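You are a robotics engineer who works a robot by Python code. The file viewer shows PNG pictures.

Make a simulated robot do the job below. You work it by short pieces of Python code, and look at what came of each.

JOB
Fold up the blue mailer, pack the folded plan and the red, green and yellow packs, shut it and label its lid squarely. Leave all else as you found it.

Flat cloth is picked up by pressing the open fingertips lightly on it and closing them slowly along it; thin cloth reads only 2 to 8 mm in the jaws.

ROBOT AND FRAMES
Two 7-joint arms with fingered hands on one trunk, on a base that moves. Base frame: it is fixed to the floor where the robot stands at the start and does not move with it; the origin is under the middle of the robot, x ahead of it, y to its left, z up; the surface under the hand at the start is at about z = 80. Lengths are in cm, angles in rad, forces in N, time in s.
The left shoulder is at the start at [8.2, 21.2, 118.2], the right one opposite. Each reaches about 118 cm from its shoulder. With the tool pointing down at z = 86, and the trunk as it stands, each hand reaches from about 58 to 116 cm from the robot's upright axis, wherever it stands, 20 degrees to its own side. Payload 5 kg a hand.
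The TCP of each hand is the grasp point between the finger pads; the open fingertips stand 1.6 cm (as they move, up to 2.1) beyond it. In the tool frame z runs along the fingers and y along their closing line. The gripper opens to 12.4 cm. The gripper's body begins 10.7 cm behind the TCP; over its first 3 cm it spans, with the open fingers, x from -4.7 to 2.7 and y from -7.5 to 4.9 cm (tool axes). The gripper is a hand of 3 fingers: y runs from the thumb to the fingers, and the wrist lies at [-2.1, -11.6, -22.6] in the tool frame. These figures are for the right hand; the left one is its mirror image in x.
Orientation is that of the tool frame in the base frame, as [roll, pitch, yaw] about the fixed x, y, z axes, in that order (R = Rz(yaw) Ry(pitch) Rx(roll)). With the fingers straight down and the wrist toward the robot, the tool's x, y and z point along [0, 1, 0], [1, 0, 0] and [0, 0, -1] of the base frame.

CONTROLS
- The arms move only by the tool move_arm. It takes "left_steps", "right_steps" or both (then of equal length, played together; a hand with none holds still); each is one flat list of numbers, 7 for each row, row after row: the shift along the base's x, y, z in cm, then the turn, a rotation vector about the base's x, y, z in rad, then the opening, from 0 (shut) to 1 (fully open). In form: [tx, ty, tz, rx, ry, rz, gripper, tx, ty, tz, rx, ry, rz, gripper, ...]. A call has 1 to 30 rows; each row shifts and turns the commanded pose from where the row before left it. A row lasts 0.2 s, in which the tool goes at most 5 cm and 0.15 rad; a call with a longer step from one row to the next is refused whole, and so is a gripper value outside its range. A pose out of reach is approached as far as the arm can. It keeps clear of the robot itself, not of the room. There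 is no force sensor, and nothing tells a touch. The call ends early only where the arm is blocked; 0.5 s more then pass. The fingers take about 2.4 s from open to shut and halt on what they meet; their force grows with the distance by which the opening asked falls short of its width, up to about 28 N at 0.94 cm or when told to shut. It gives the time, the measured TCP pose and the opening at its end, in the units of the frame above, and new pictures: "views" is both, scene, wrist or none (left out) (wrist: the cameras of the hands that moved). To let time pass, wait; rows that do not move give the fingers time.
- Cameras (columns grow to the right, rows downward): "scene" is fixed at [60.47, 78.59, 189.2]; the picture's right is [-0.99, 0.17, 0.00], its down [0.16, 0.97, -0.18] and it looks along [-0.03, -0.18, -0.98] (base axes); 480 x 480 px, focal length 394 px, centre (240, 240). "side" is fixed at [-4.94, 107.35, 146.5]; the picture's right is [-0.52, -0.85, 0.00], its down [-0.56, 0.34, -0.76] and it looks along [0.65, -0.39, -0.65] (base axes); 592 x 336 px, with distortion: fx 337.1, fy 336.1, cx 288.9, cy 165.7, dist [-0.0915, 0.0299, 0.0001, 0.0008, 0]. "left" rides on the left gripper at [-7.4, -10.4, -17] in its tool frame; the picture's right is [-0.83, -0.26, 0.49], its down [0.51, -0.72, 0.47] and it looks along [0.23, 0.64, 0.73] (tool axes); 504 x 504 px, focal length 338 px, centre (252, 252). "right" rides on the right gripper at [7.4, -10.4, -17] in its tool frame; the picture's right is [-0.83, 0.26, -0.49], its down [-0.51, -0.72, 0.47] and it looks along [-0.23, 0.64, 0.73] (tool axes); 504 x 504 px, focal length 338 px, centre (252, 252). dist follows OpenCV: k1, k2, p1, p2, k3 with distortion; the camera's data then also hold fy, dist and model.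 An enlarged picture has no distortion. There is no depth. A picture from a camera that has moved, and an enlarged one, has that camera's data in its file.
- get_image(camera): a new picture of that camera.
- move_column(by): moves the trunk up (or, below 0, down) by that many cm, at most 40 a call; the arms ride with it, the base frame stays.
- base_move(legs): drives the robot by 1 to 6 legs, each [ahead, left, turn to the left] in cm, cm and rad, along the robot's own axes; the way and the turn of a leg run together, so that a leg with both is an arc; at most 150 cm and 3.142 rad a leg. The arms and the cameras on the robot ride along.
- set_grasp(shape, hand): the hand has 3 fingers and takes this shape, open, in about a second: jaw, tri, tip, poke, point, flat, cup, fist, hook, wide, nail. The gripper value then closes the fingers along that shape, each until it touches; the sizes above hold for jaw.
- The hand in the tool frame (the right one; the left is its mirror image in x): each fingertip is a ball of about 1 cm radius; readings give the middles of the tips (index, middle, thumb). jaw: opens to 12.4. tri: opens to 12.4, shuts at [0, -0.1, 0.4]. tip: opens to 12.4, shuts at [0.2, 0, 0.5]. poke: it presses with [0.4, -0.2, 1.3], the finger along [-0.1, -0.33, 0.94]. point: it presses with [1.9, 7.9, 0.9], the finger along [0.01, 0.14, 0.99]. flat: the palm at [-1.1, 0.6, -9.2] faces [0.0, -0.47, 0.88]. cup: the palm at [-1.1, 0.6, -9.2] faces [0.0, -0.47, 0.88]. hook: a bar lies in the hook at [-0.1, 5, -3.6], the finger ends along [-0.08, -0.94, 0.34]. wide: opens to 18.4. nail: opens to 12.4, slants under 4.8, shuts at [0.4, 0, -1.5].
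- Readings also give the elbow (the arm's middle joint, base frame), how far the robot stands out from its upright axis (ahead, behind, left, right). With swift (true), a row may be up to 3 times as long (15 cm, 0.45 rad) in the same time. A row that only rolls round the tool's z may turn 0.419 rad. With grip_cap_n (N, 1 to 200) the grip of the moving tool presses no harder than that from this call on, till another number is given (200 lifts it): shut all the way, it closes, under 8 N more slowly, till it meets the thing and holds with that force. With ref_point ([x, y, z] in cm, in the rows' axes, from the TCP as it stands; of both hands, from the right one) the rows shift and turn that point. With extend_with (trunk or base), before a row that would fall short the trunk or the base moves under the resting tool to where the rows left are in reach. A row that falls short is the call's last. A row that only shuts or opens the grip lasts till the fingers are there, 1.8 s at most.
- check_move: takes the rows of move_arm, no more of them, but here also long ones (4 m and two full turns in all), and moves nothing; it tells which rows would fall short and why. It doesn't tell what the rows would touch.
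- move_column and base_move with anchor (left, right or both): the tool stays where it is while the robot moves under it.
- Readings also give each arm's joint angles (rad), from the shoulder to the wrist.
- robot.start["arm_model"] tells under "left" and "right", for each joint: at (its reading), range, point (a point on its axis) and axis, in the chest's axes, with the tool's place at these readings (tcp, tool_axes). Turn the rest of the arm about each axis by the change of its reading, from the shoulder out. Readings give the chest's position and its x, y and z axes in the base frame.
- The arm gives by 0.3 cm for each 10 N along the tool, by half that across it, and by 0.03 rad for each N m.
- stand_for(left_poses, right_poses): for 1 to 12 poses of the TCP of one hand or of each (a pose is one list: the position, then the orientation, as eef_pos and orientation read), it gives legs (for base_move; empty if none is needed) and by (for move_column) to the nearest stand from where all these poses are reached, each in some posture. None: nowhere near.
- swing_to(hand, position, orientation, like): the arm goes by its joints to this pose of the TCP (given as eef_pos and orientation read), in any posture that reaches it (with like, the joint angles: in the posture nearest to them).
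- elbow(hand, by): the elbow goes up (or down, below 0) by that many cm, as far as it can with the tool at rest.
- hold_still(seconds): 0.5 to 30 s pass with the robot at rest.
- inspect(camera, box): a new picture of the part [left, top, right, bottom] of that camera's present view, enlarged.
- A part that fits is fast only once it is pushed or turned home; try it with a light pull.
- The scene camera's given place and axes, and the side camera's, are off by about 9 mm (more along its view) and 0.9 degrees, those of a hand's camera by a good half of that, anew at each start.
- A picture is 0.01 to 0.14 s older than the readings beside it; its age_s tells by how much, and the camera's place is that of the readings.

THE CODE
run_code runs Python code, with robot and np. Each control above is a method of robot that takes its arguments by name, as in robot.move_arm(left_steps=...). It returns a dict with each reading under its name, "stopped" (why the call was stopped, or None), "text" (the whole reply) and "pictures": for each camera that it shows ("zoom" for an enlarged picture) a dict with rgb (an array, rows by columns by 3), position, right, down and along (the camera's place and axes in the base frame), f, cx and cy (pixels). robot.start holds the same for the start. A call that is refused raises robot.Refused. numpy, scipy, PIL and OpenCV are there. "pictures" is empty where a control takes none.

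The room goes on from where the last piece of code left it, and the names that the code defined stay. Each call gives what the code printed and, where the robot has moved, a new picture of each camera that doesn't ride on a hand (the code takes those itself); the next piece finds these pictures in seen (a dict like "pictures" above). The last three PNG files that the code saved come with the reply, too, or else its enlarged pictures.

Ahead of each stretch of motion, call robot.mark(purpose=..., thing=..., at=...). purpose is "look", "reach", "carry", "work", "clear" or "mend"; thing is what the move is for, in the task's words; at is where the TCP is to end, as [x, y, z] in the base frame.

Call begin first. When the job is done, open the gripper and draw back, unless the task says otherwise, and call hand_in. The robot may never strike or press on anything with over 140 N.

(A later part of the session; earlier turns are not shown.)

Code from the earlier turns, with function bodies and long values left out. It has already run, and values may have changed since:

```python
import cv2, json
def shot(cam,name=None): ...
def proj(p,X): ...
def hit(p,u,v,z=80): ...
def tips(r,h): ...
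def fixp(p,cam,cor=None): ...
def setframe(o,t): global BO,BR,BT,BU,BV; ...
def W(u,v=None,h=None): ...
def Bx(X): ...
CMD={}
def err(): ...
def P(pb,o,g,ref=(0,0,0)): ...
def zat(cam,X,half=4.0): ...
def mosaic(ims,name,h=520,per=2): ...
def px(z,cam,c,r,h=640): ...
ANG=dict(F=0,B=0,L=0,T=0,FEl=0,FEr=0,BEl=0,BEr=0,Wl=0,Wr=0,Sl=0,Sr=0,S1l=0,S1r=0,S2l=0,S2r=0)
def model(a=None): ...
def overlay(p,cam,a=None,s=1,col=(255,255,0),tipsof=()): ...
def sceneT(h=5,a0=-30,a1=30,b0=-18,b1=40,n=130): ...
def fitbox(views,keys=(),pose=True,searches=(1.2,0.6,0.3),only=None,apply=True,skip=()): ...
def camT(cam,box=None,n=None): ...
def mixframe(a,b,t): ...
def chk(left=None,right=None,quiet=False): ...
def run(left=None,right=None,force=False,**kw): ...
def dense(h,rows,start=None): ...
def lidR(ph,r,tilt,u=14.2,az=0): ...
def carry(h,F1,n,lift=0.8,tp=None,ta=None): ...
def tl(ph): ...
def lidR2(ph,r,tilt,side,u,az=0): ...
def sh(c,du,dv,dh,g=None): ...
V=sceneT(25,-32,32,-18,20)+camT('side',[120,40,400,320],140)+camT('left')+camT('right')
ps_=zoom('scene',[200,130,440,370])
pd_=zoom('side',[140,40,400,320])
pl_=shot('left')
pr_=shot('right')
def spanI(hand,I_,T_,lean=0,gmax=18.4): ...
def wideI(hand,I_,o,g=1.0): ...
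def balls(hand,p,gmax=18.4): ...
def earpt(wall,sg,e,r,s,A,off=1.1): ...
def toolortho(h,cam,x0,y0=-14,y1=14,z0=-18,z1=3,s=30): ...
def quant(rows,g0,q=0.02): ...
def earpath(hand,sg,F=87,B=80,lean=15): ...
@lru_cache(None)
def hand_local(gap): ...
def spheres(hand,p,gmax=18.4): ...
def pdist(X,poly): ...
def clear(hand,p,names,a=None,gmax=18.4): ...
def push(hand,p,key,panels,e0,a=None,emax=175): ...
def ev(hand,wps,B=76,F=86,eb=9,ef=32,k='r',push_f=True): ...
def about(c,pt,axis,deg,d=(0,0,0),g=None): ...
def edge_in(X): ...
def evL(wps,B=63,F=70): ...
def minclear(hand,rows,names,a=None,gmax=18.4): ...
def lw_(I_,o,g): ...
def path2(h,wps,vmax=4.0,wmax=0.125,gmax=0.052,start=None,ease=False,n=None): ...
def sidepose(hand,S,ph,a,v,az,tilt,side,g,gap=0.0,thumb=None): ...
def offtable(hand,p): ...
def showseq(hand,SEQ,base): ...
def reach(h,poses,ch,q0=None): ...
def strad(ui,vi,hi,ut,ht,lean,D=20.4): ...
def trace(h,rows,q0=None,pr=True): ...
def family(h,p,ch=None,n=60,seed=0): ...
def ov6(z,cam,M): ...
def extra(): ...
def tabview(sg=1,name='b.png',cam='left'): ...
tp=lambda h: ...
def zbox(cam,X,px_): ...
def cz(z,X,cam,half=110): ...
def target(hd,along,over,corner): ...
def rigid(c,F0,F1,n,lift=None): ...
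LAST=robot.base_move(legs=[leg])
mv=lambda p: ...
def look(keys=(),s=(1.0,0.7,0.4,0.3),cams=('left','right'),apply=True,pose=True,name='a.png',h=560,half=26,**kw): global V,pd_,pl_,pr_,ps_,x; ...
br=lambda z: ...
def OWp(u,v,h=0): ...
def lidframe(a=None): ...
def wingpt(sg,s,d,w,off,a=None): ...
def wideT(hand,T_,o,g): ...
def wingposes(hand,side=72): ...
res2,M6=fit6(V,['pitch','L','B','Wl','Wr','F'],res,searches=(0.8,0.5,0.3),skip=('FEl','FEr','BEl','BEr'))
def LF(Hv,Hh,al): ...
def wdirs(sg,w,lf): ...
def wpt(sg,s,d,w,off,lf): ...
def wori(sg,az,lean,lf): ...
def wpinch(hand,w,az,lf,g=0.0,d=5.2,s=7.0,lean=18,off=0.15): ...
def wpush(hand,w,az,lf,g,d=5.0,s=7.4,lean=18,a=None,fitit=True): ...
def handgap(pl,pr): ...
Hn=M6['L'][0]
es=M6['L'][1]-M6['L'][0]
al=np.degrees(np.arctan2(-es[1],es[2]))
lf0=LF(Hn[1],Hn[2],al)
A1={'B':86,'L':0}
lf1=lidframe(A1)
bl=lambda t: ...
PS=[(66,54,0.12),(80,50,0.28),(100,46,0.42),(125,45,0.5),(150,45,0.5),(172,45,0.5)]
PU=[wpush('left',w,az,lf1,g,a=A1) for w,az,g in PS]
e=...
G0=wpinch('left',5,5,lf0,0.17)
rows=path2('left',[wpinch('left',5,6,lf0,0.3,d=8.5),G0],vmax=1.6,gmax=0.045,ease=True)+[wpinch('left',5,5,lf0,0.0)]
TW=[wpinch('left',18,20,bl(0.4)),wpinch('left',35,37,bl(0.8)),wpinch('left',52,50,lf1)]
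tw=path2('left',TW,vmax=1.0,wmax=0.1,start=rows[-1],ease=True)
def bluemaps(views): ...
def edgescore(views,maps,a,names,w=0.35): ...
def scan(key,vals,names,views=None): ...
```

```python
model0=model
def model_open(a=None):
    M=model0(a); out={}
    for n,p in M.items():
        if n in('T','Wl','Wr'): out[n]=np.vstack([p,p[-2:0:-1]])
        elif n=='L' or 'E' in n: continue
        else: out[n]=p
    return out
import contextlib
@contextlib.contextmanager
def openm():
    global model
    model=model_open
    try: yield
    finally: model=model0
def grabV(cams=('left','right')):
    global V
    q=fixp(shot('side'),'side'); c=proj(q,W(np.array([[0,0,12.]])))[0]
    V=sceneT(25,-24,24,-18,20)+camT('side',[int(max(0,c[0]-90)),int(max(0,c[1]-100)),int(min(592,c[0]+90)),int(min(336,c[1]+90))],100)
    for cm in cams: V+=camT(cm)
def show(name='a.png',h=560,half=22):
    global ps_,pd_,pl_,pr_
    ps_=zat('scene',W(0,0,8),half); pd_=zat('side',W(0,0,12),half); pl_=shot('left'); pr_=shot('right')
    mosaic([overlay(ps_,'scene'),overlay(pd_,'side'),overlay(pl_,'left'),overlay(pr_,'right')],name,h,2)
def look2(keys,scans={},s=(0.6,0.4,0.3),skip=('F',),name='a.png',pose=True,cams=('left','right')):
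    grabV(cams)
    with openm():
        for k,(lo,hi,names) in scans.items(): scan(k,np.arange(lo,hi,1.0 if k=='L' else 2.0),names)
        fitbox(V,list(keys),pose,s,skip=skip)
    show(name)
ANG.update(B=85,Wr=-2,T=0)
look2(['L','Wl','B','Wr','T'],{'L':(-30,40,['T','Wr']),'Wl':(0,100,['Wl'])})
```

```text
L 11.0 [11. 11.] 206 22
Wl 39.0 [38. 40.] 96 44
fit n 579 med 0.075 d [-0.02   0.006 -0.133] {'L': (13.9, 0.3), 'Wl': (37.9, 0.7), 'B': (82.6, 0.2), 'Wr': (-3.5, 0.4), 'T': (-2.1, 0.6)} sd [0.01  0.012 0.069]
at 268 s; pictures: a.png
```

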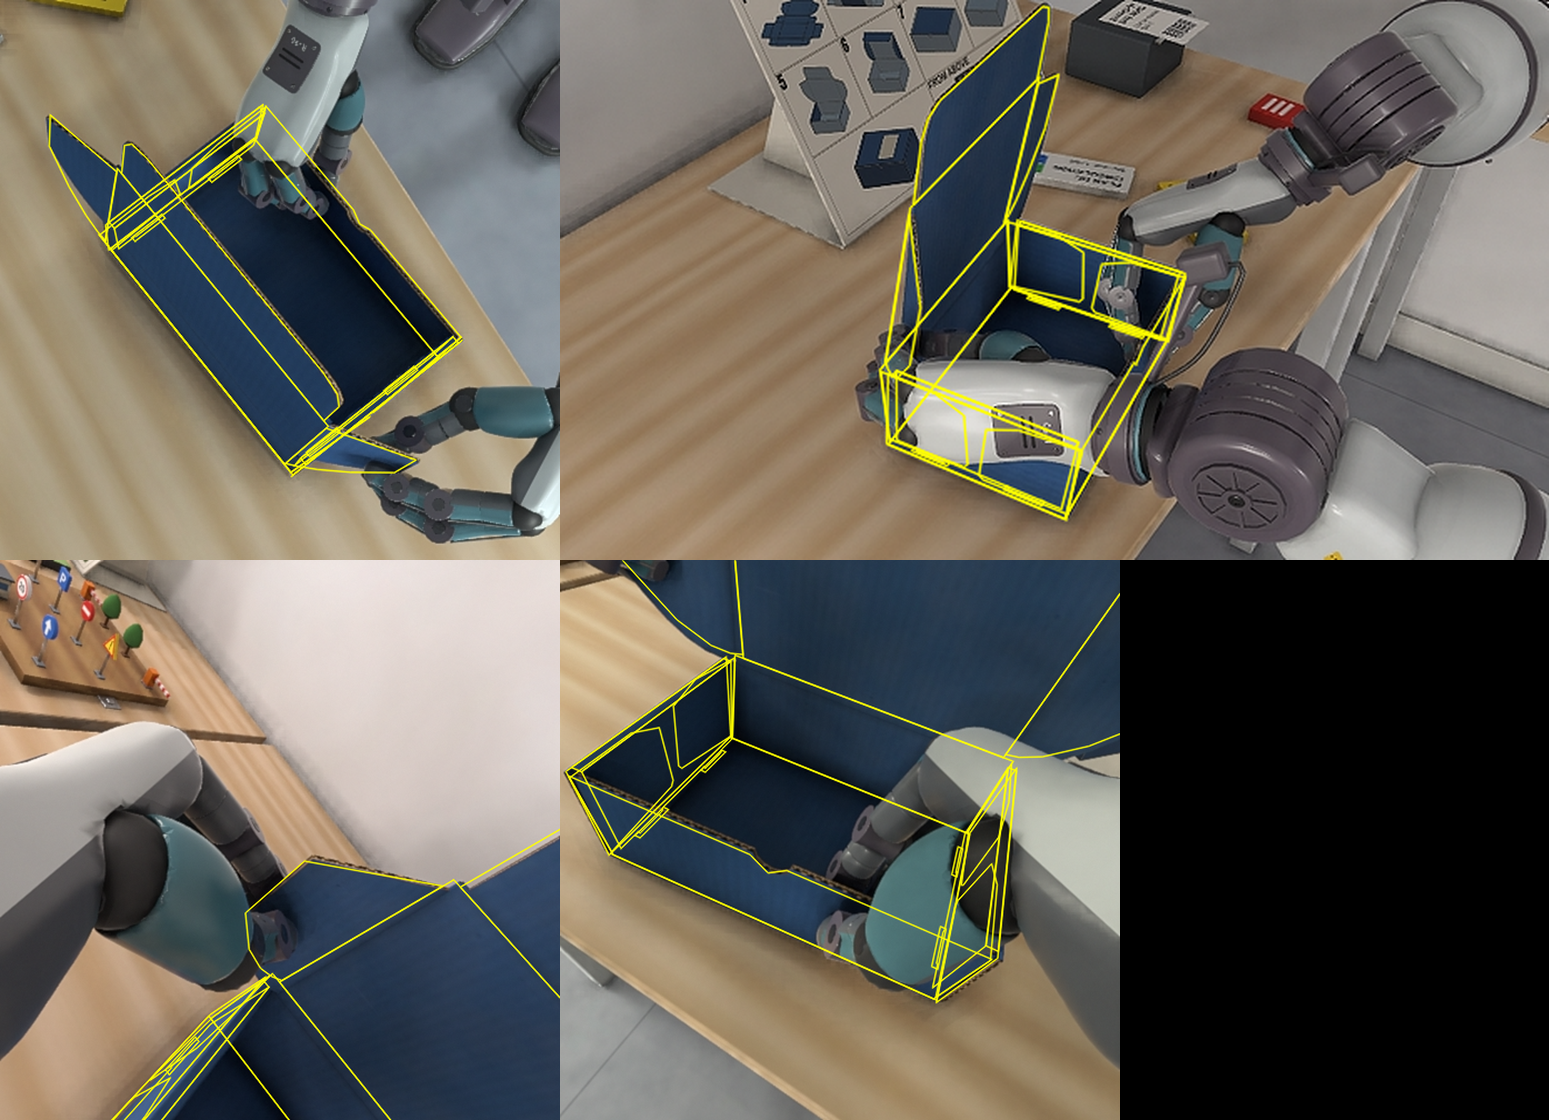

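```python
lfc=lidframe(); l=CMD['left']; X=Bx(np.array(LAST['left_eef_pos']))-wpt(-1,0,0,0,0,lfc); ed,no=wdirs(-1,ANG['Wl'],lfc); s0,d0,o0=X@lfc[1],X@ed,X@no; print(s0,d0,o0)
A1={'B':84,'L':5}; lf1=lidframe(A1); A2={'B':84,'L':0}; lf2=lidframe(A2)
TW=[wpinch('left',52,61,lidframe({'B':83.5,'L':8}),0,d0,s0,off=o0),wpinch('left',68,68,lf1,0,d0,s0,off=o0)]
tw=path2('left',TW,vmax=1.0,wmax=0.1,ease=True)
PS=[(74,63,0.12,5.0,7.2,A1),(86,57,0.27,5.2,6.9,A1),(104,51,0.42,5.3,6.7,A1),(126,48,0.5,5.3,6.6,A2),(150,48,0.5,5.3,6.6,A2),(176,48,0.5,5.3,6.6,A2)]
PU=[wpush('left',w,az,lidframe(a),g,d,s,a=a) for w,az,g,d,s,a in PS]
pu=path2('left',PU,vmax=1.3,gmax=0.045,start=TW[-1],ease=True); e=60
for p in pu[::2]:
    e,c=push('left',p,'Wl',['Wl'],int(e),A1); c=(c[0],c[1],np.round([(np.array(c[2])-lf1[0])@lf1[1],np.linalg.norm((np.array(c[2])-wpt(-1,6,0,0,0,lf1))[:2])],1))
    print(e,c,round(p[2],2),{k:v[:2] for k,v in minclear('left',[p],['L','Sl','F'],A1).items()},handgap(p,CMD['right']))
print(handgap(TW[-1],CMD['right'])); print(len(tw),len(pu),chk(left=tw+pu))
```

```text
7.890960440349733 5.615342586790748 -0.13163664719489937
71 (-0.0, 'idist', array([8.2, 4.9])) 0.02 {'L': (3.91, 'idist'), 'Sl': (5.04, 'mdist'), 'F': (8.85, 'tbase')} (8.1, 'flange', 'cam')
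74 (0.03, 'idist', array([7.2, 4.9])) 0.11 {'L': (3.98, 'idist'), 'Sl': (4.08, 'mdist'), 'F': (7.72, 'tbase')} (9.1, 'flange', 'cam')
80 (0.0, 'idist', array([7. , 5.1])) 0.2 {'L': (4.11, 'idist'), 'Sl': (3.74, 'mdist'), 'F': (7.3, 'tbase')} (9.8, 'flange', 'cam')
89 (0.06, 'idist', array([6.8, 5.1])) 0.29 {'L': (4.18, 'idist'), 'Sl': (3.47, 'mdist'), 'F': (7.06, 'tbase')} (9.7, 'cam', 'cam')
99 (0.02, 'idist', array([6.7, 5.3])) 0.38 {'L': (4.24, 'idist'), 'Sl': (3.3, 'mdist'), 'F': (6.8, 'tprox')} (8.6, 'tdist', 'iprox')
118 (0.06, 'idist', array([6.9, 5. ])) 0.47 {'L': (3.87, 'idist'), 'Sl': (3.8, 'mdist'), 'F': (7.02, 'tdist')} (6.3, 'tdist', 'iprox')
148 (0.02, 'idist', array([7. , 4.9])) 0.5 {'L': (2.45, 'idist'), 'Sl': (4.39, 'mmid'), 'F': (7.41, 'palm')} (4.3, 'tdist', 'iprox')
175 (-0.21, 'idist', array([6.8, 5. ])) 0.5 {'L': (0.32, 'idist'), 'Sl': (4.81, 'mmid'), 'F': (7.73, 'palm')} (4.0, 'tdist', 'iprox')
(7.7, 'flange', 'cam')
CHECK: every row is in reach
5 16 True
at 268 s; pictures: scene, side
```

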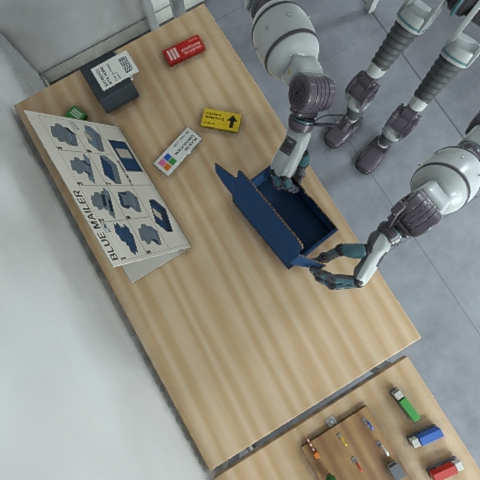

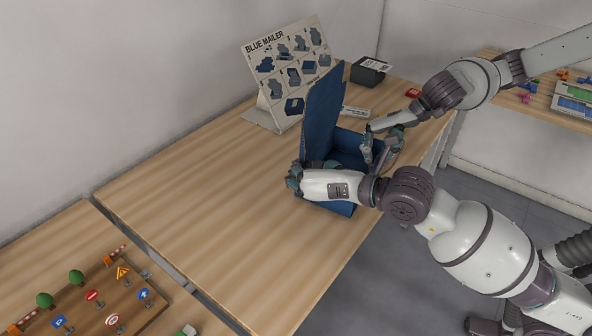

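```python
pq=quant(pu,0.0)
run(left=tw+pq[:10]); err(); print(LAST['left_finger_gap'],Bx(tips(LAST,'left')).round(1))
look2(['L','Wl'],{'L':(-30,40,['T','Wr']),'Wl':(30,170,['Wl'])})
```

```text
l meas-cmd B [-0.307 -0.011 -0.21 ] rot [-0.398 -0.158  0.176]
r meas-cmd B [-0.089  0.106  0.384] rot [ 0.123  0.071 -0.054]
6.63 [[-11.3   3.4  14.3]
 [-11.4   2.4  12.2]
 [ -4.2  -2.7  13.8]]
L 16.0 [16. 16.] 110 23
Wl 94.0 [94. 94.] 106 22
fit n 597 med 0.079 d [ 0.431  0.227 -3.019] {'L': (16.7, 0.1), 'Wl': (87.1, 0.3)} sd [0.01  0.009 0.056]
at 272 s; pictures: scene, side, a.png
```

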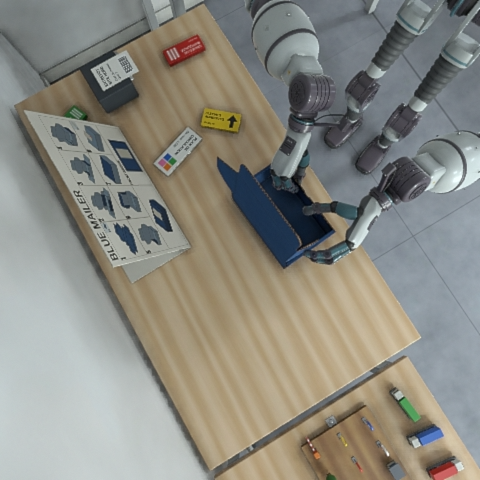

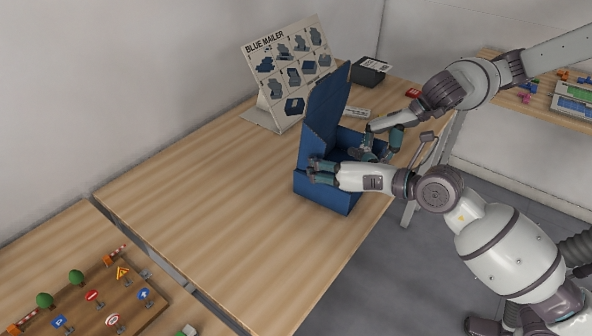

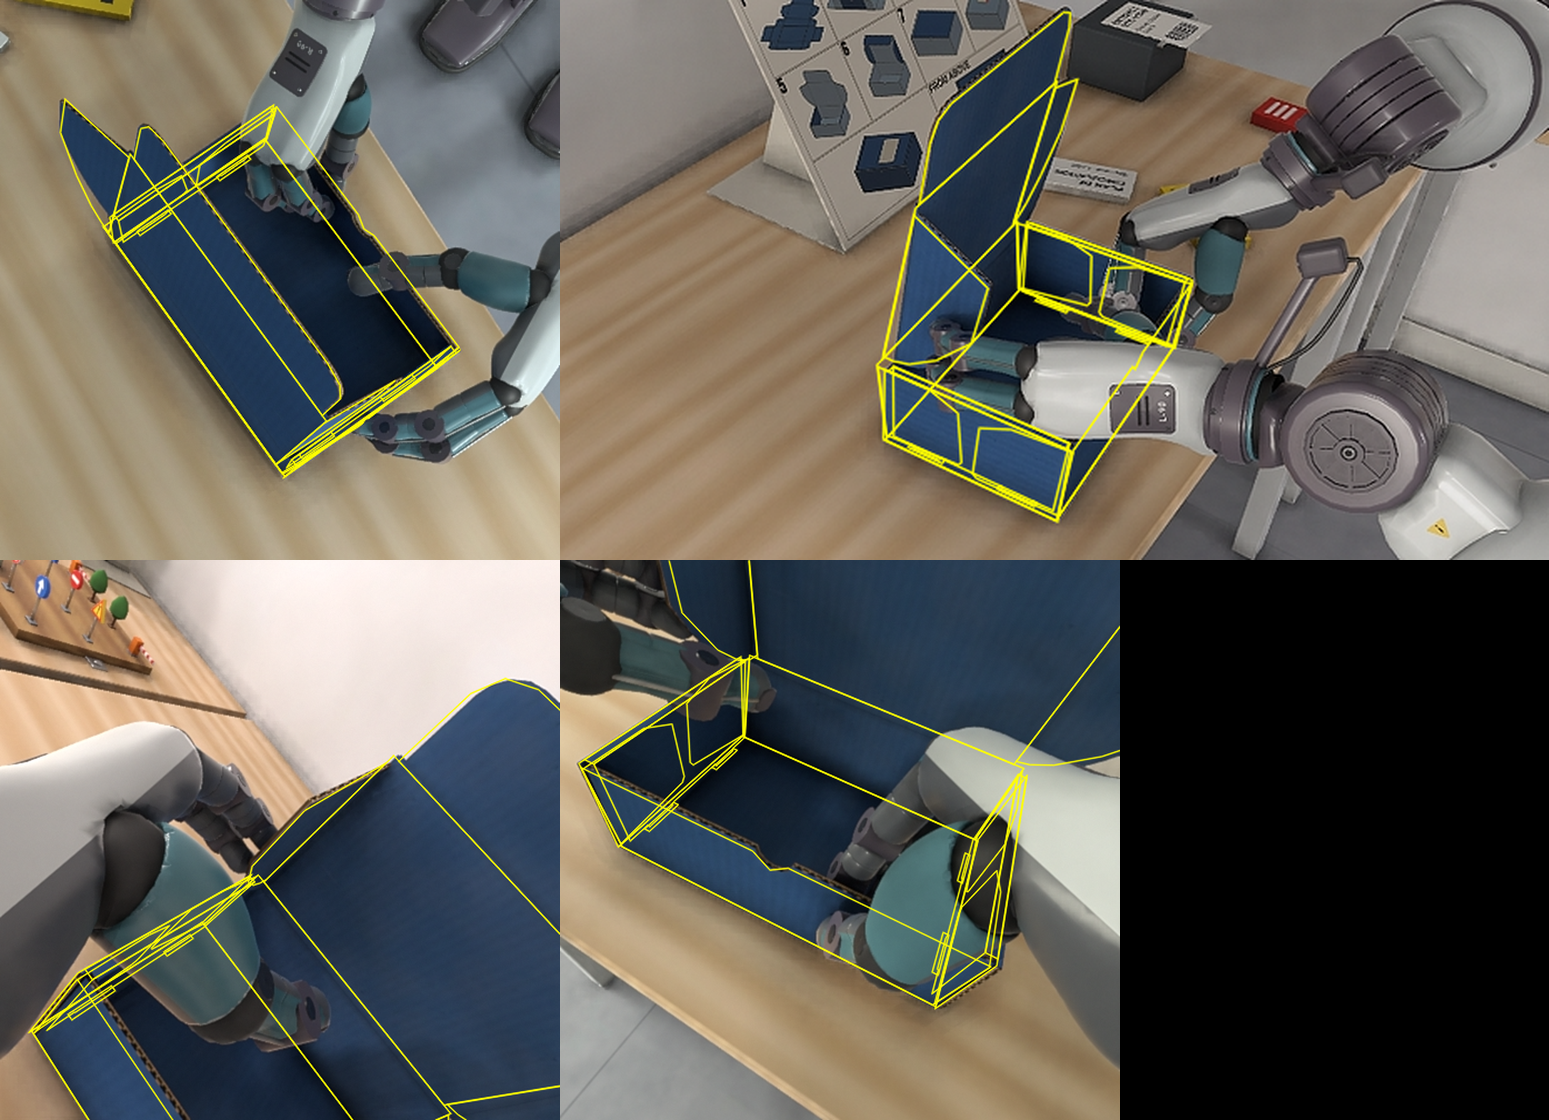

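```python
PS=[(104,50,0.45,5.2,6.8,{'L':12}),(126,48,0.5,5.2,6.7,{'L':7}),(150,48,0.5,5.2,6.7,{'L':2}),(176,48,0.5,5.2,6.7,{'L':-3})]
PU=[wpush('left',w,az,lidframe(a),g,d,s,a=a) for w,az,g,d,s,a in PS]
pu=path2('left',PU,vmax=1.2,gmax=0.045,ease=True)
r_=CMD['right']; print(len(pu),[handgap(p,r_)[0] for p in pu])
run(left=quant(pu,CMD['left'][2]),right=[sh(r_,0,0,-0.25)]); err(); print(LAST['left_finger_gap'],Bx(tips(LAST,'left')).round(1))
look2(['L','Wl'],{'L':(-40,30,['T','Wr']),'Wl':(90,180,['Wl'])})
```

```text
9 [7.1, 6.3, 5.3, 4.6, 4.1, 3.9, 4.1, 4.5, 4.7]
l meas-cmd B [-0.276 -0.106  0.244] rot [-0.611 -0.196  0.129]
r meas-cmd B [-0.096  0.168  0.524] rot [ 0.226  0.093 -0.151]
8.78 [[-6.1  8.3 14.9]
 [-6.8  7.5 12.7]
 [ 1.7  0.9 15.6]]
L 1.0 [1. 1.] 132 17
Wl 140.0 [132. 144.] 48 24
fit n 444 med 0.129 d [ 0.357  0.03  -2.877] {'L': (1.6, 0.1), 'Wl': (124.4, 0.7)} sd [0.016 0.017 0.085]
at 274 s; pictures: scene, side, a.png
```

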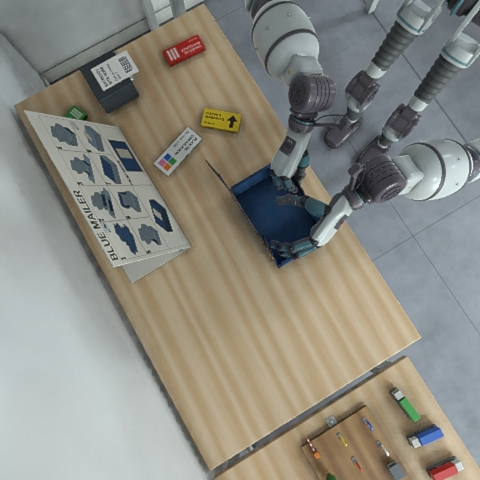

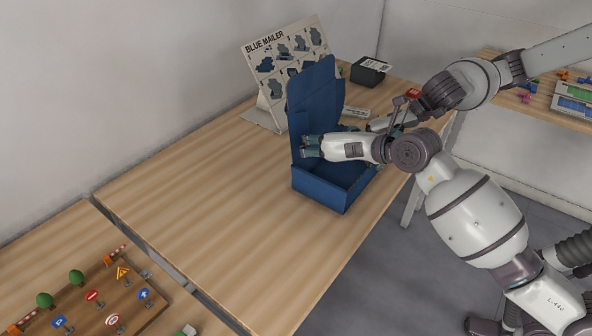

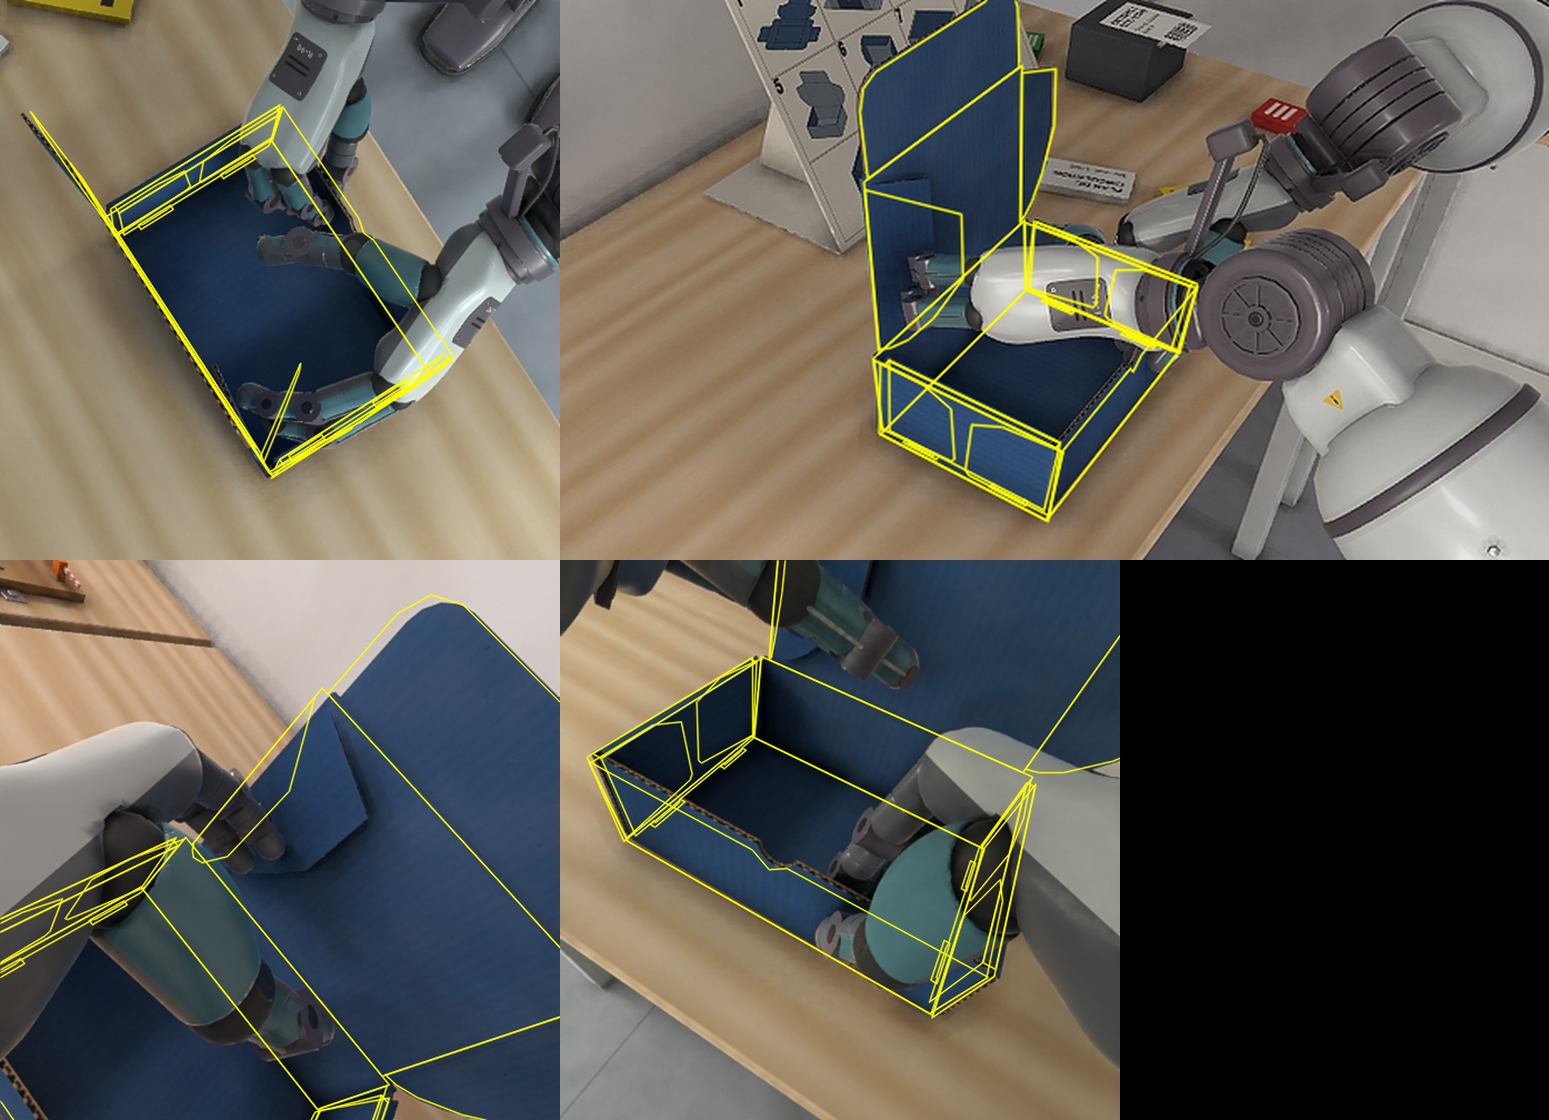

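```python
ANG.update(Wl=165,L=0,F=91)
with openm(): fitbox(V,['L','B','F'],True,(0.8,0.5,0.3),skip=('Wl',))
z1=zat('scene',W(-8,9,18),8); z2=zat('left',W(-7,9,17),9)
mosaic([np.clip(overlay(z,c,{'Wl':w})*1.6,0,255).astype(np.uint8) for w in(160,172) for z,c in((z1,'scene'),(z2,'left'))],'a.png',600,2)
print(np.degrees(BT),Bx(tips(LAST,'left')).round(1))
```

```text
fit n 507 med 0.074 d [ 0.085  0.185 -0.371] {'L': (-0.2, 0.4), 'B': (84.3, 0.3), 'F': (90.0, 0.5)} sd [0.013 0.011 0.075]
22.01899392797223 [[-7.   7.7 14.9]
 [-7.6  6.9 12.7]
 [ 1.2  0.7 15.6]]
at 274 s; pictures: a.png
```

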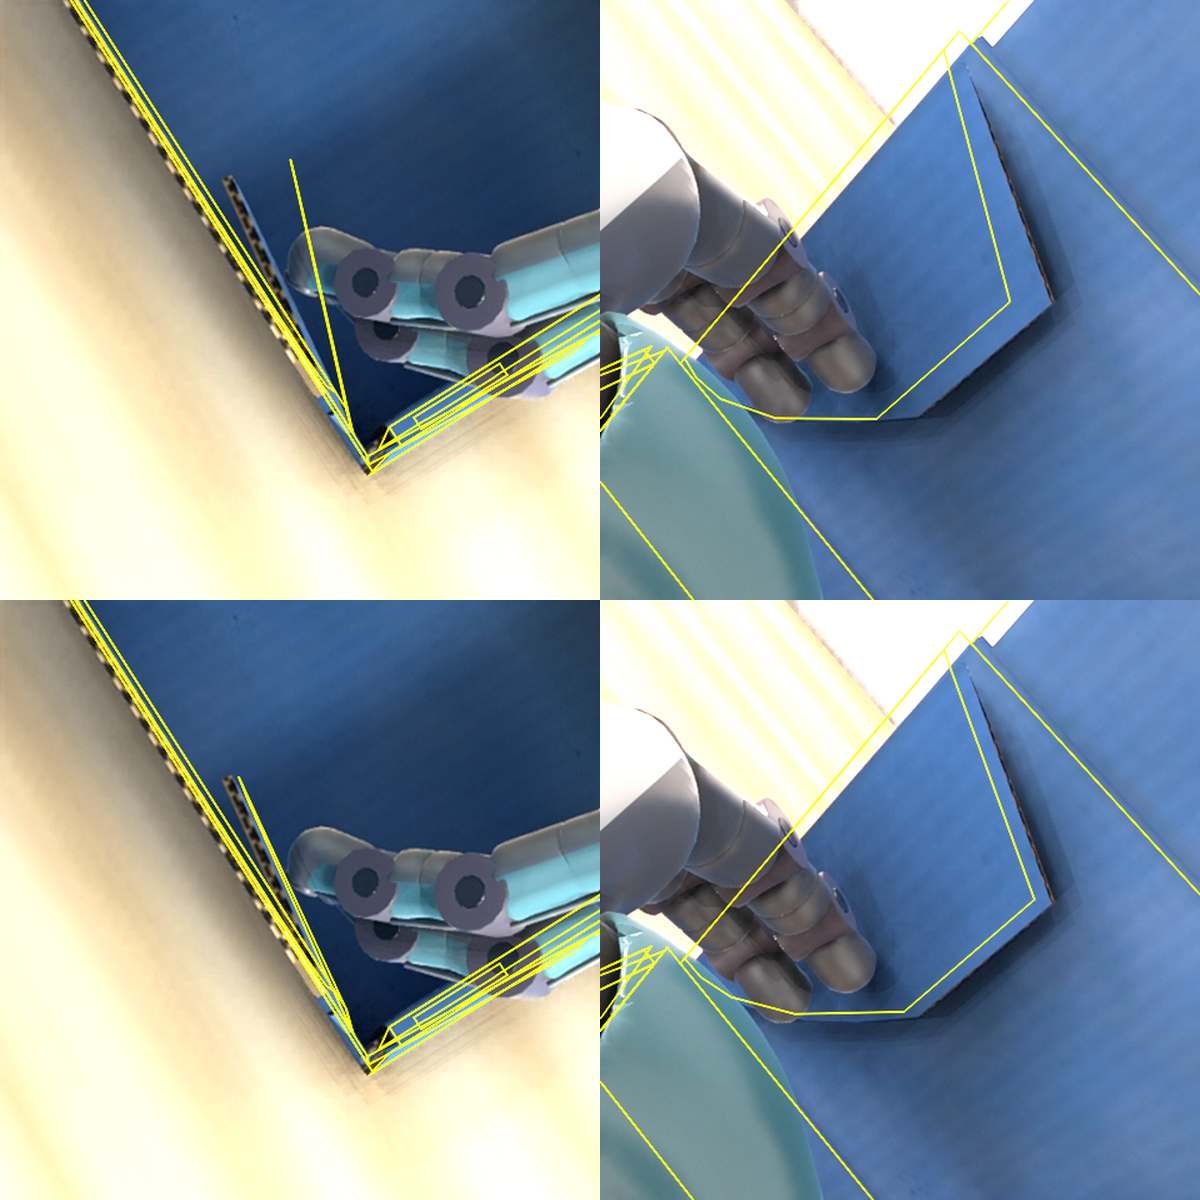

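```python
ANG.update(Wl=172,L=-1)
AS={'F':91,'B':91,'L':0,'Wl':85}
for side in(-55,-65):
  for az in(0,8):
    for u in(-9.5,-10.5):
        # largest closing at which both sides touch
        best=None
        for g in np.arange(1.0,0.75,-0.005):
            for v in np.arange(-0.6,0.7,0.1):
                p=P((u,v,4.3),(az,0,side),g); X,r,N=spheres('left',p); M=model(AS)
                dF,CF=pdist(X,M['F']); dB,CB=pdist(X,M['B']); dF-=r; dB-=r
                if abs(dF.min()-dB.min())<0.11 and dF.min()+dB.min()<0.02: best=(round(g,3),round(v,1),str(N[dF.argmin()]),CF[dF.argmin()].round(1),str(N[dB.argmin()]),CB[dB.argmin()].round(1)); break
            if best: break
        print(side,az,u,best,{k:v[:2] for k,v in minclear('left',[p],['Sl','Wl','table'],AS).items()},balls('left',p).round(1).tolist())
```

```text
-55 0 -9.5 (0.81, -0.5, 'tprox', array([-11.4,  -7.8,   5.6]), 'imid', array([-12. ,   7.8,   7.3])) {'Sl': (-1.09, 'tprox'), 'Wl': (0.11, 'imid'), 'table': (2.13, 'mdist')} [[-9.2, 7.9, 5.2], [-10.6, 8.0, 3.1], [-9.7, -9.0, 4.5]]
-55 0 -10.5 (0.875, -0.6, 'tprox', array([-12. ,  -7.8,   5.8]), 'mdist', array([-12. ,   7.8,   3.4])) {'Sl': (-0.92, 'tprox'), 'Wl': (0.89, 'imid'), 'table': (2.37, 'mdist')} [[-10.6, 8.4, 5.4], [-12.0, 8.5, 3.4], [-11.1, -9.7, 4.7]]
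-55 8 -9.5 (0.815, -0.6, 'tprox', array([-10.8,  -7.8,   5.9]), 'idist', array([-10.4,   7.8,   5.2])) {'Sl': (-1.2, 'tprox'), 'Wl': (0.83, 'imid'), 'table': (2.15, 'mdist')} [[-10.4, 7.8, 5.2], [-11.8, 7.7, 3.2], [-8.6, -9.1, 4.5]]
-55 8 -10.5 (0.815, -0.6, 'tprox', array([-11.8,  -7.8,   5.9]), 'idist', array([-11.4,   7.8,   5.2])) {'Sl': (-1.11, 'tprox'), 'Wl': (1.46, 'imid'), 'table': (2.15, 'mdist')} [[-11.4, 7.8, 5.2], [-12.8, 7.7, 3.2], [-9.6, -9.1, 4.5]]
-65 0 -9.5 (0.81, -0.5, 'tprox', array([-11.6,  -7.8,   5.3]), 'mdist', array([-10.4,   7.8,   3. ])) {'Sl': (-1.15, 'tprox'), 'Wl': (0.74, 'imid'), 'table': (1.95, 'mdist')} [[-9.4, 7.9, 5.2], [-10.4, 8.0, 3.0], [-9.8, -9.0, 4.4]]
-65 0 -10.5 (0.93, -0.6, 'tprox', array([-12. ,  -7.8,   5.5]), 'mdist', array([-12. ,   7.8,   3.3])) {'Sl': (-0.38, 'tprox'), 'Wl': (1.63, 'idist'), 'table': (2.32, 'mdist')} [[-11.2, 8.9, 5.6], [-12.2, 9.0, 3.3], [-11.6, -10.2, 4.8]]
-65 8 -9.5 (0.835, -0.6, 'tprox', array([-11.4,  -7.8,   5.7]), 'mdist', array([-11.8,   7.8,   3. ])) {'Sl': (-1.21, 'tprox'), 'Wl': (1.32, 'imid'), 'table': (2.02, 'mdist')} [[-10.7, 8.0, 5.3], [-11.8, 7.8, 3.0], [-8.7, -9.3, 4.5]]
-65 8 -10.5 (0.83, -0.6, 'tprox', array([-12. ,  -7.8,   5.5]), 'idist', array([-11.7,   7.8,   5.2])) {'Sl': (-1.08, 'tprox'), 'Wl': (1.81, 'idist'), 'table': (2.01, 'mdist')} [[-11.7, 7.9, 5.2], [-12.7, 7.8, 3.0], [-9.7, -9.3, 4.5]]
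at 274 s; pictures: none, as the robot has not moved
```

```python
def boxsd(X):
    c=np.array([0,0,4.04]); hs=np.array([12.37,7.98,4.04]); q=np.abs(X-c)-hs
    return np.linalg.norm(np.maximum(q,0),axis=1)+np.minimum(q.max(1),0)
def endgrip(hand,u,h,az,side,tilt=0):
    sg=1 if hand=='right' else -1; g=1.0; v=0.0
    for it in range(40):
        p=P((sg*u,v,h),(-sg*az,tilt,sg*side),g); X,r,N=spheres(hand,p); d=boxsd(X)-r
        mt=np.array([n[0]=='t' for n in N]); mf=np.array([n[0] in 'im' for n in N])
        dt,df=d[mt].min(),d[mf].min(); v+=0.4*(dt-df); g=float(np.clip(g-0.6*(dt+df)/18.4,0.6,1.0))
    jt=np.where(mt)[0][d[mt].argmin()]; jf=np.where(mf)[0][d[mf].argmin()]
    return p,(round(g,3),round(v,2),round(dt,2),str(N[jt]),X[jt].round(1).tolist(),str(N[jf]),X[jf].round(1).tolist(),'others',round(d[~mt&~mf].min(),1),{n:round(float(d[N==n].min()),2) for n in('tdist','tprox','idist','mdist','imid','mmid')})
for side in(55,68):
  for az in(0,10,20):
    for u in(9.0,10.5):
        p,info=endgrip('left',u,4.3,az,side); print(side,az,u,info)
```

```text
55 0 9.0 (1.0, -1.32, -0.62, 'tprox', [-12.8, -8.3, 6.9], 'imid', [-12.5, 8.4, 7.9], 'others', 3.7, {'tdist': 0.33, 'tprox': -0.62, 'idist': -0.15, 'mdist': -0.15, 'imid': -0.62, 'mmid': 0.15})
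55 0 10.5 (0.972, -0.92, 0.0, 'tprox', [-13.0, -8.9, 6.1], 'idist', [-11.3, 9.0, 5.9], 'others', 5.0, {'tdist': 0.0, 'tprox': 0.0, 'idist': 0.0, 'mdist': 0.06, 'imid': 0.21, 'mmid': 1.21})
55 10 9.0 (1.0, -1.54, -0.73, 'tprox', [-12.5, -8.4, 7.5], 'idist', [-12.2, 8.3, 6.3], 'others', 4.0, {'tdist': 0.9, 'tprox': -0.73, 'idist': -0.73, 'mdist': -0.22, 'imid': -0.14, 'mmid': 1.31})
55 10 10.5 (1.0, -1.39, 0.0, 'tprox', [-13.0, -8.9, 6.9], 'idist', [-13.3, 8.4, 6.1], 'others', 5.3, {'tdist': 0.75, 'tprox': 0.0, 'idist': 0.0, 'mdist': 1.28, 'imid': 1.37, 'mmid': 2.81})
55 20 9.0 (0.997, -2.61, -0.0, 'tbase', [-12.7, -9.5, 8.4], 'idist', [-13.4, 6.6, 6.0], 'others', 4.1, {'tdist': 2.0, 'tprox': 0.46, 'idist': -0.0, 'mdist': 1.32, 'imid': 1.41, 'mmid': 2.81})
55 20 10.5 (0.839, -2.25, 0.0, 'tbase', [-13.3, -9.0, 7.8], 'idist', [-13.4, 6.0, 5.3], 'others', 5.4, {'tdist': 0.7, 'tprox': 0.07, 'idist': 0.01, 'mdist': 1.33, 'imid': 1.46, 'mmid': 2.86})
68 0 9.0 (1.0, -1.32, -0.29, 'tprox', [-13.0, -8.6, 5.9], 'imid', [-12.8, 8.6, 6.9], 'others', 4.2, {'tdist': 0.34, 'tprox': -0.29, 'idist': -0.15, 'mdist': -0.15, 'imid': -0.29, 'mmid': 0.19})
68 0 10.5 (0.958, -0.77, -0.0, 'tprox', [-13.3, -8.7, 5.4], 'idist', [-11.5, 9.0, 5.6], 'others', 5.7, {'tdist': -0.0, 'tprox': -0.0, 'idist': -0.0, 'mdist': -0.0, 'imid': 0.44, 'mmid': 1.14})
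68 10 9.0 (1.0, -1.31, -0.53, 'tprox', [-12.7, -8.5, 6.3], 'idist', [-12.1, 8.5, 5.8], 'others', 4.5, {'tdist': 0.72, 'tprox': -0.53, 'idist': -0.53, 'mdist': -0.27, 'imid': 0.46, 'mmid': 1.38})
68 10 10.5 (0.971, -1.2, -0.01, 'tprox', [-13.0, -8.9, 5.8], 'idist', [-13.3, 8.3, 5.7], 'others', 6.0, {'tdist': 0.43, 'tprox': -0.01, 'idist': -0.03, 'mdist': 0.82, 'imid': 1.6, 'mmid': 2.54})
68 20 9.0 (0.965, -2.2, -0.0, 'tbase', [-12.6, -9.4, 6.7], 'idist', [-13.4, 6.7, 5.7], 'others', 4.6, {'tdist': 1.53, 'tprox': 0.25, 'idist': 0.02, 'mdist': 0.89, 'imid': 1.66, 'mmid': 2.57})
68 20 10.5 (0.819, -1.94, -0.01, 'tprox', [-12.7, -9.1, 6.1], 'idist', [-13.4, 6.0, 5.2], 'others', 6.0, {'tdist': 0.33, 'tprox': -0.01, 'idist': -0.02, 'mdist': 0.84, 'imid': 1.64, 'mmid': 2.56})
at 274 s; pictures: none, as the robot has not moved
```

```python
ITEMS=dict(plan=(73,32,80.5),yellow=(59,26,80.5),red=(67,1,81),green=(100,17,81))
ZS={n:zat('scene',np.array(p,float),10) for n,p in ITEMS.items()}
ZD={n:zbox('side',np.array(p,float),28) for n,p in ITEMS.items()}
mosaic([ZS[n]['rgb'] for n in ITEMS],'a.png',640,2); mosaic([ZD[n]['rgb'] for n in ITEMS],'b.png',480,2)
S_,N_=hand_local(6.5)
for z0 in np.arange(1,-22,-2):
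    m=np.abs(S_[:,2]-z0)<=1
    if m.any(): print(z0,'y',(S_[m,1]-S_[m,3]).min().round(1),(S_[m,1]+S_[m,3]).max().round(1),'x',(S_[m,0]-S_[m,3]).min().round(1),(S_[m,0]+S_[m,3]).max().round(1))
```

```text
1 y -5.4 5.6 x -2.6 1.9
-1 y -5.3 6.9 x -2.8 2.0
-3 y -5.3 7.4 x -2.8 2.1
-5 y -5.2 7.2 x -2.8 2.1
-7 y -5.5 6.1 x -2.9 2.2
-9 y -5.7 5.0 x -2.9 2.2
-11 y -5.3 4.2 x -3.8 2.8
-13 y -5.9 0.8 x -3.8 2.8
-15 y -7.2 -3.0 x -3.8 2.8
-17 y -13.2 -3.6 x -5.3 9.7
-19 y -14.2 -4.0 x -6.6 9.7
-21 y -16.6 -4.8 x -7.7 3.6
at 274 s; pictures: a.png, b.png
```

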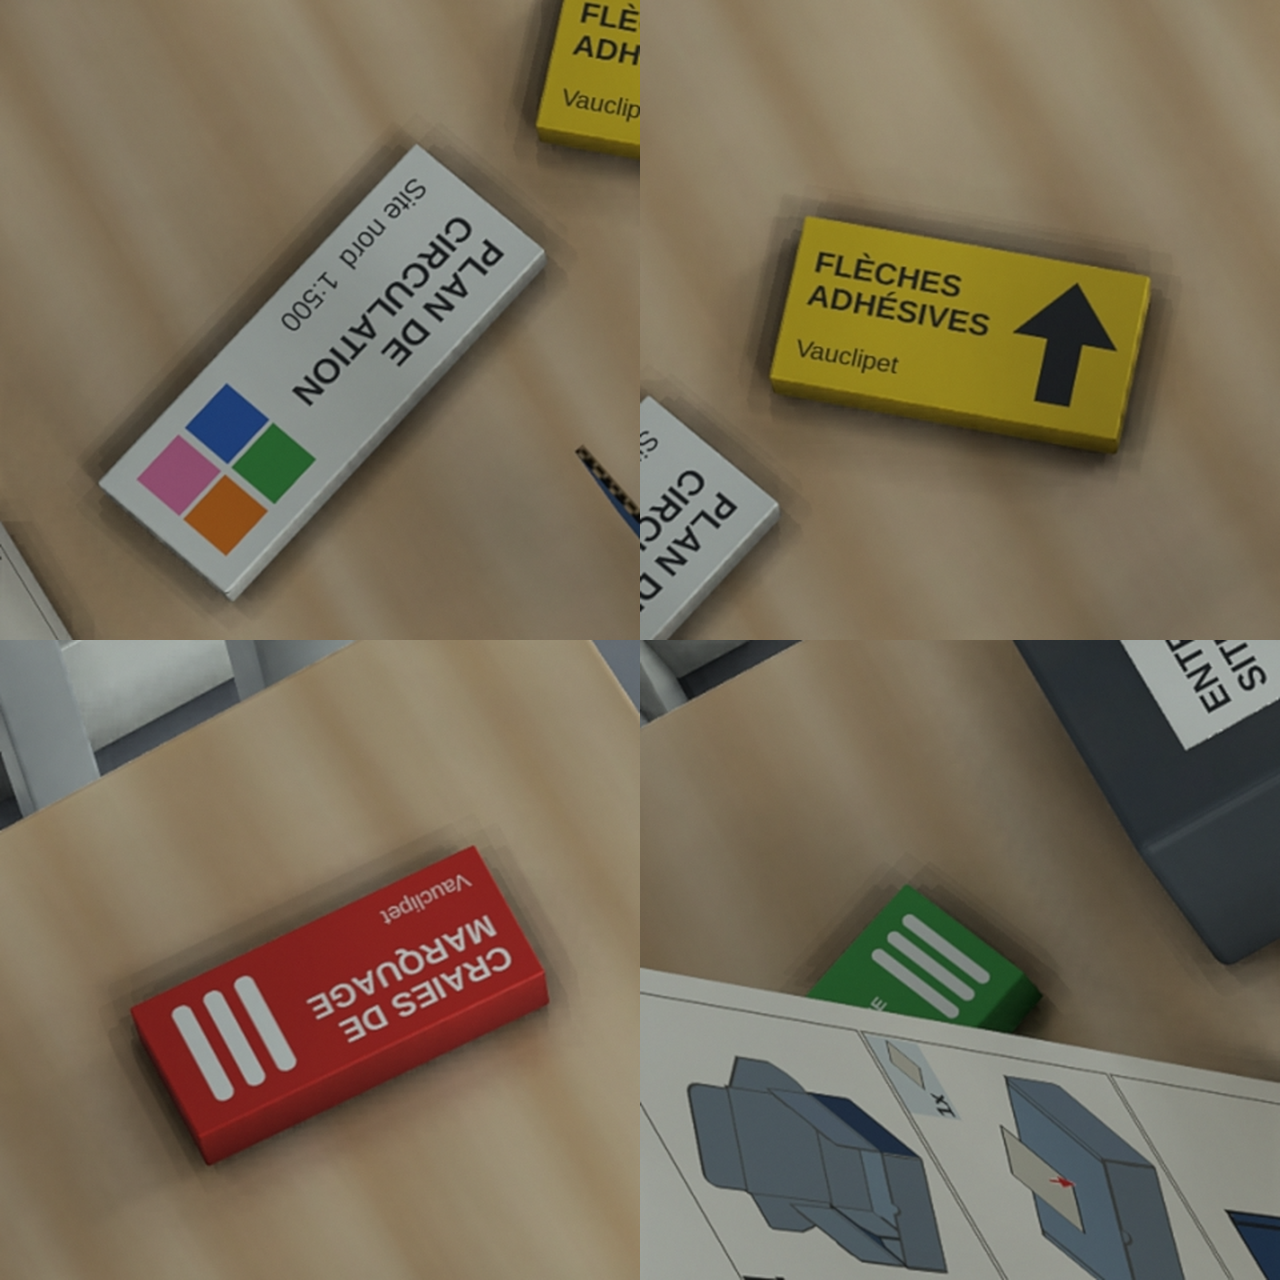

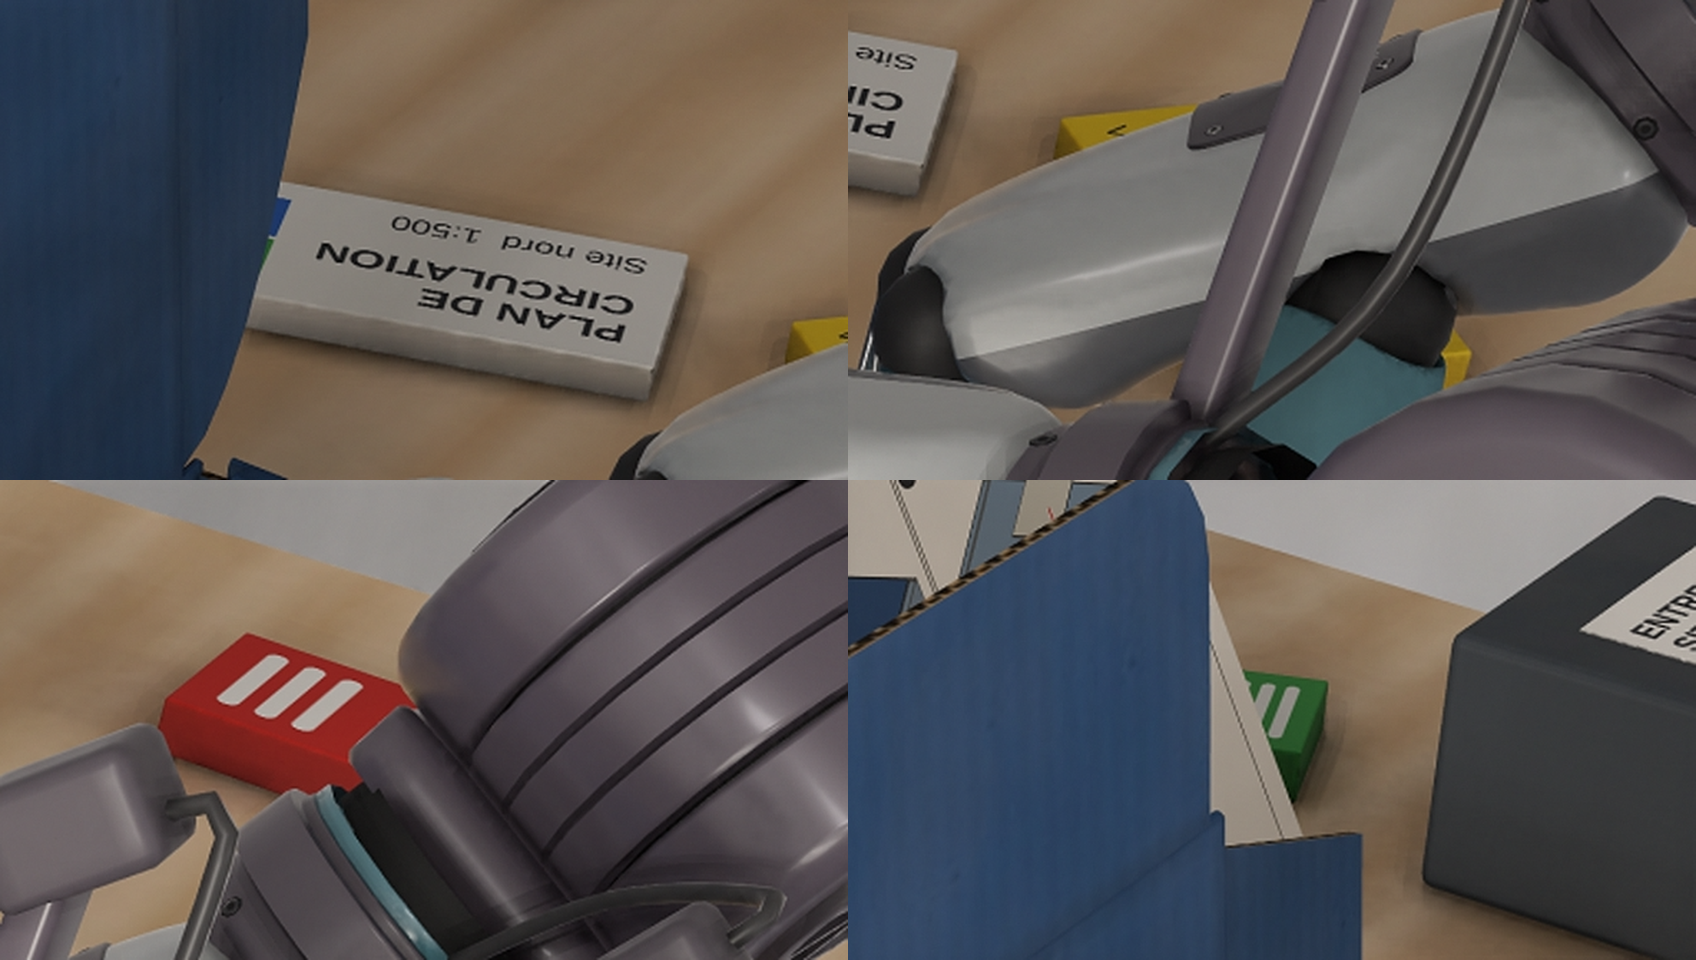

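```python
def height(z,cam,topc,botc,h=640,zt=79.9):
    q,u,v=px(z,cam,*botc,h); Xb=hit(q,u,v,zt); q,u,v=px(z,cam,*topc,h)
    hs=np.arange(0.2,9,0.02); d=[np.linalg.norm(proj(q,np.array([Xb+[0,0,a]]))[0]-[u,v]) for a in hs]; j=int(np.argmin(d)); return Xb,hs[j],d[j]
print('plan',height(ZS['plan'],'scene',(545,251),(543,268)),height(ZD['plan'],'side',(654,370),(649,399),480))
print('yellow',height(ZS['yellow'],'scene',(477,439),(475,455)),height(ZS['yellow'],'scene',(130,378),(135,394)))
print('red',height(ZS['red'],'scene',(201,496),(208,526)),height(ZS['red'],'scene',(544,331),(549,363)))
print('green',height(ZS['green'],'scene',(385,332),(403,355)),height(ZD['green'],'side',(456,269),(450,322),480))
def rect(z,cs,h):
    X=np.array([hit(*px(z,'scene',*c),79.9+h) for c in cs]); print(X.round(1).tolist(),np.linalg.norm(X-np.roll(X,-1,0),axis=1).round(2)); return X
RP=rect(ZS['plan'],[(416,144),(545,251),(229,593),(99,483)],1.25)
RY=rect(ZS['yellow'],[(165,216),(510,275),(477,439),(130,378)],1.2)
RR=rect(ZS['red'],[(131,371),(474,205),(544,331),(201,496)],1.7)
RG=rect(ZS['green'],[(268,244),(385,332),(338,385),(170,357)],2.4)
```

```text
plan (array([65.945, 31.171, 79.9  ]), 1.1799999999999995, 4.878912133376551) (array([65.809, 30.996, 79.9  ]), 0.8199999999999996, 0.37992048578576487)
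yellow (array([55.188, 30.902, 79.9  ]), 1.1599999999999995, 2.163972025016297) (array([65.343, 26.997, 79.9  ]), 1.1399999999999995, 0.6212302292377759)
red (array([71.584,  6.358, 79.9  ]), 1.5399999999999994, 1.9637291122211429) (array([60.193,  2.794, 79.9  ]), 1.5799999999999992, 0.20991493954870252)
green (array([98.062, 17.771, 79.9  ]), 1.4999999999999993, 0.9366892404821426) (array([97.77 , 18.004, 79.9  ]), 1.6199999999999992, 0.11563331719348117)
[[69.2, 26.9, 81.2], [65.7, 31.2, 81.2], [77.1, 40.5, 81.2], [80.6, 36.2, 81.2]] [ 5.47 14.67  5.48 14.7 ]
[[63.4, 21.9, 81.1], [53.2, 25.8, 81.1], [55.1, 30.9, 81.1], [65.4, 27.0, 81.1]] [10.99  5.5  10.98  5.47]
[[73.0, 1.9, 81.6], [61.7, -1.8, 81.6], [60.2, 2.9, 81.6], [71.5, 6.5, 81.6]] [11.94  4.89 11.85  4.83]
[[101.0, 14.7, 82.3], [97.7, 18.3, 82.3], [99.4, 19.7, 82.3], [104.4, 17.9, 82.3]] [4.86 2.21 5.4  4.67]
at 274 s; pictures: none, as the robot has not moved
```

```python
PS=[(150,48,0.5,4.9,6.9,{'L':1}),(122,46,0.5,5.0,6.9,{'L':4}),(95,42,0.46,5.2,7.0,{'L':6}),(72,35,0.42,5.4,7.2,{'L':6})]
PU=[wpush('left',w,az,lidframe(a),g,d,s,a=a) for w,az,g,d,s,a in PS]
back=path2('left',PU,vmax=1.3,gmax=0.045,ease=True)
PLW=P((-11.9,-3.2,4.6),(-90,5,0),0.0); PARK=sh(PLW,-11,-3,10,0.25)
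go=path2('left',[P((-20,-5,16),(0,0,-50),0.35),PARK],vmax=3,start=back[-1],ease=True)
print(len(back),len(go),minclear('left',go,['Wl','Sl','F','L'],{'Wl':75,'L':6}),min(handgap(p,CMD['right'])[0] for p in back+go))
q=trace('left',back+go,pr=False); print(q.round(2)); print(chk(left=back+go))
```

```text
10 21 {'Wl': (0.83, 'idist', 0), 'Sl': (4.79, 'mdist', 0), 'F': (5.91, 'tdist', 1), 'L': (5.14, 'idist', 0)} 4.1
[ 2.17  0.63 -2.51  1.27 -0.17  1.08  1.16]
CHECK: every row is in reach
True
at 274 s; pictures: scene, side
```

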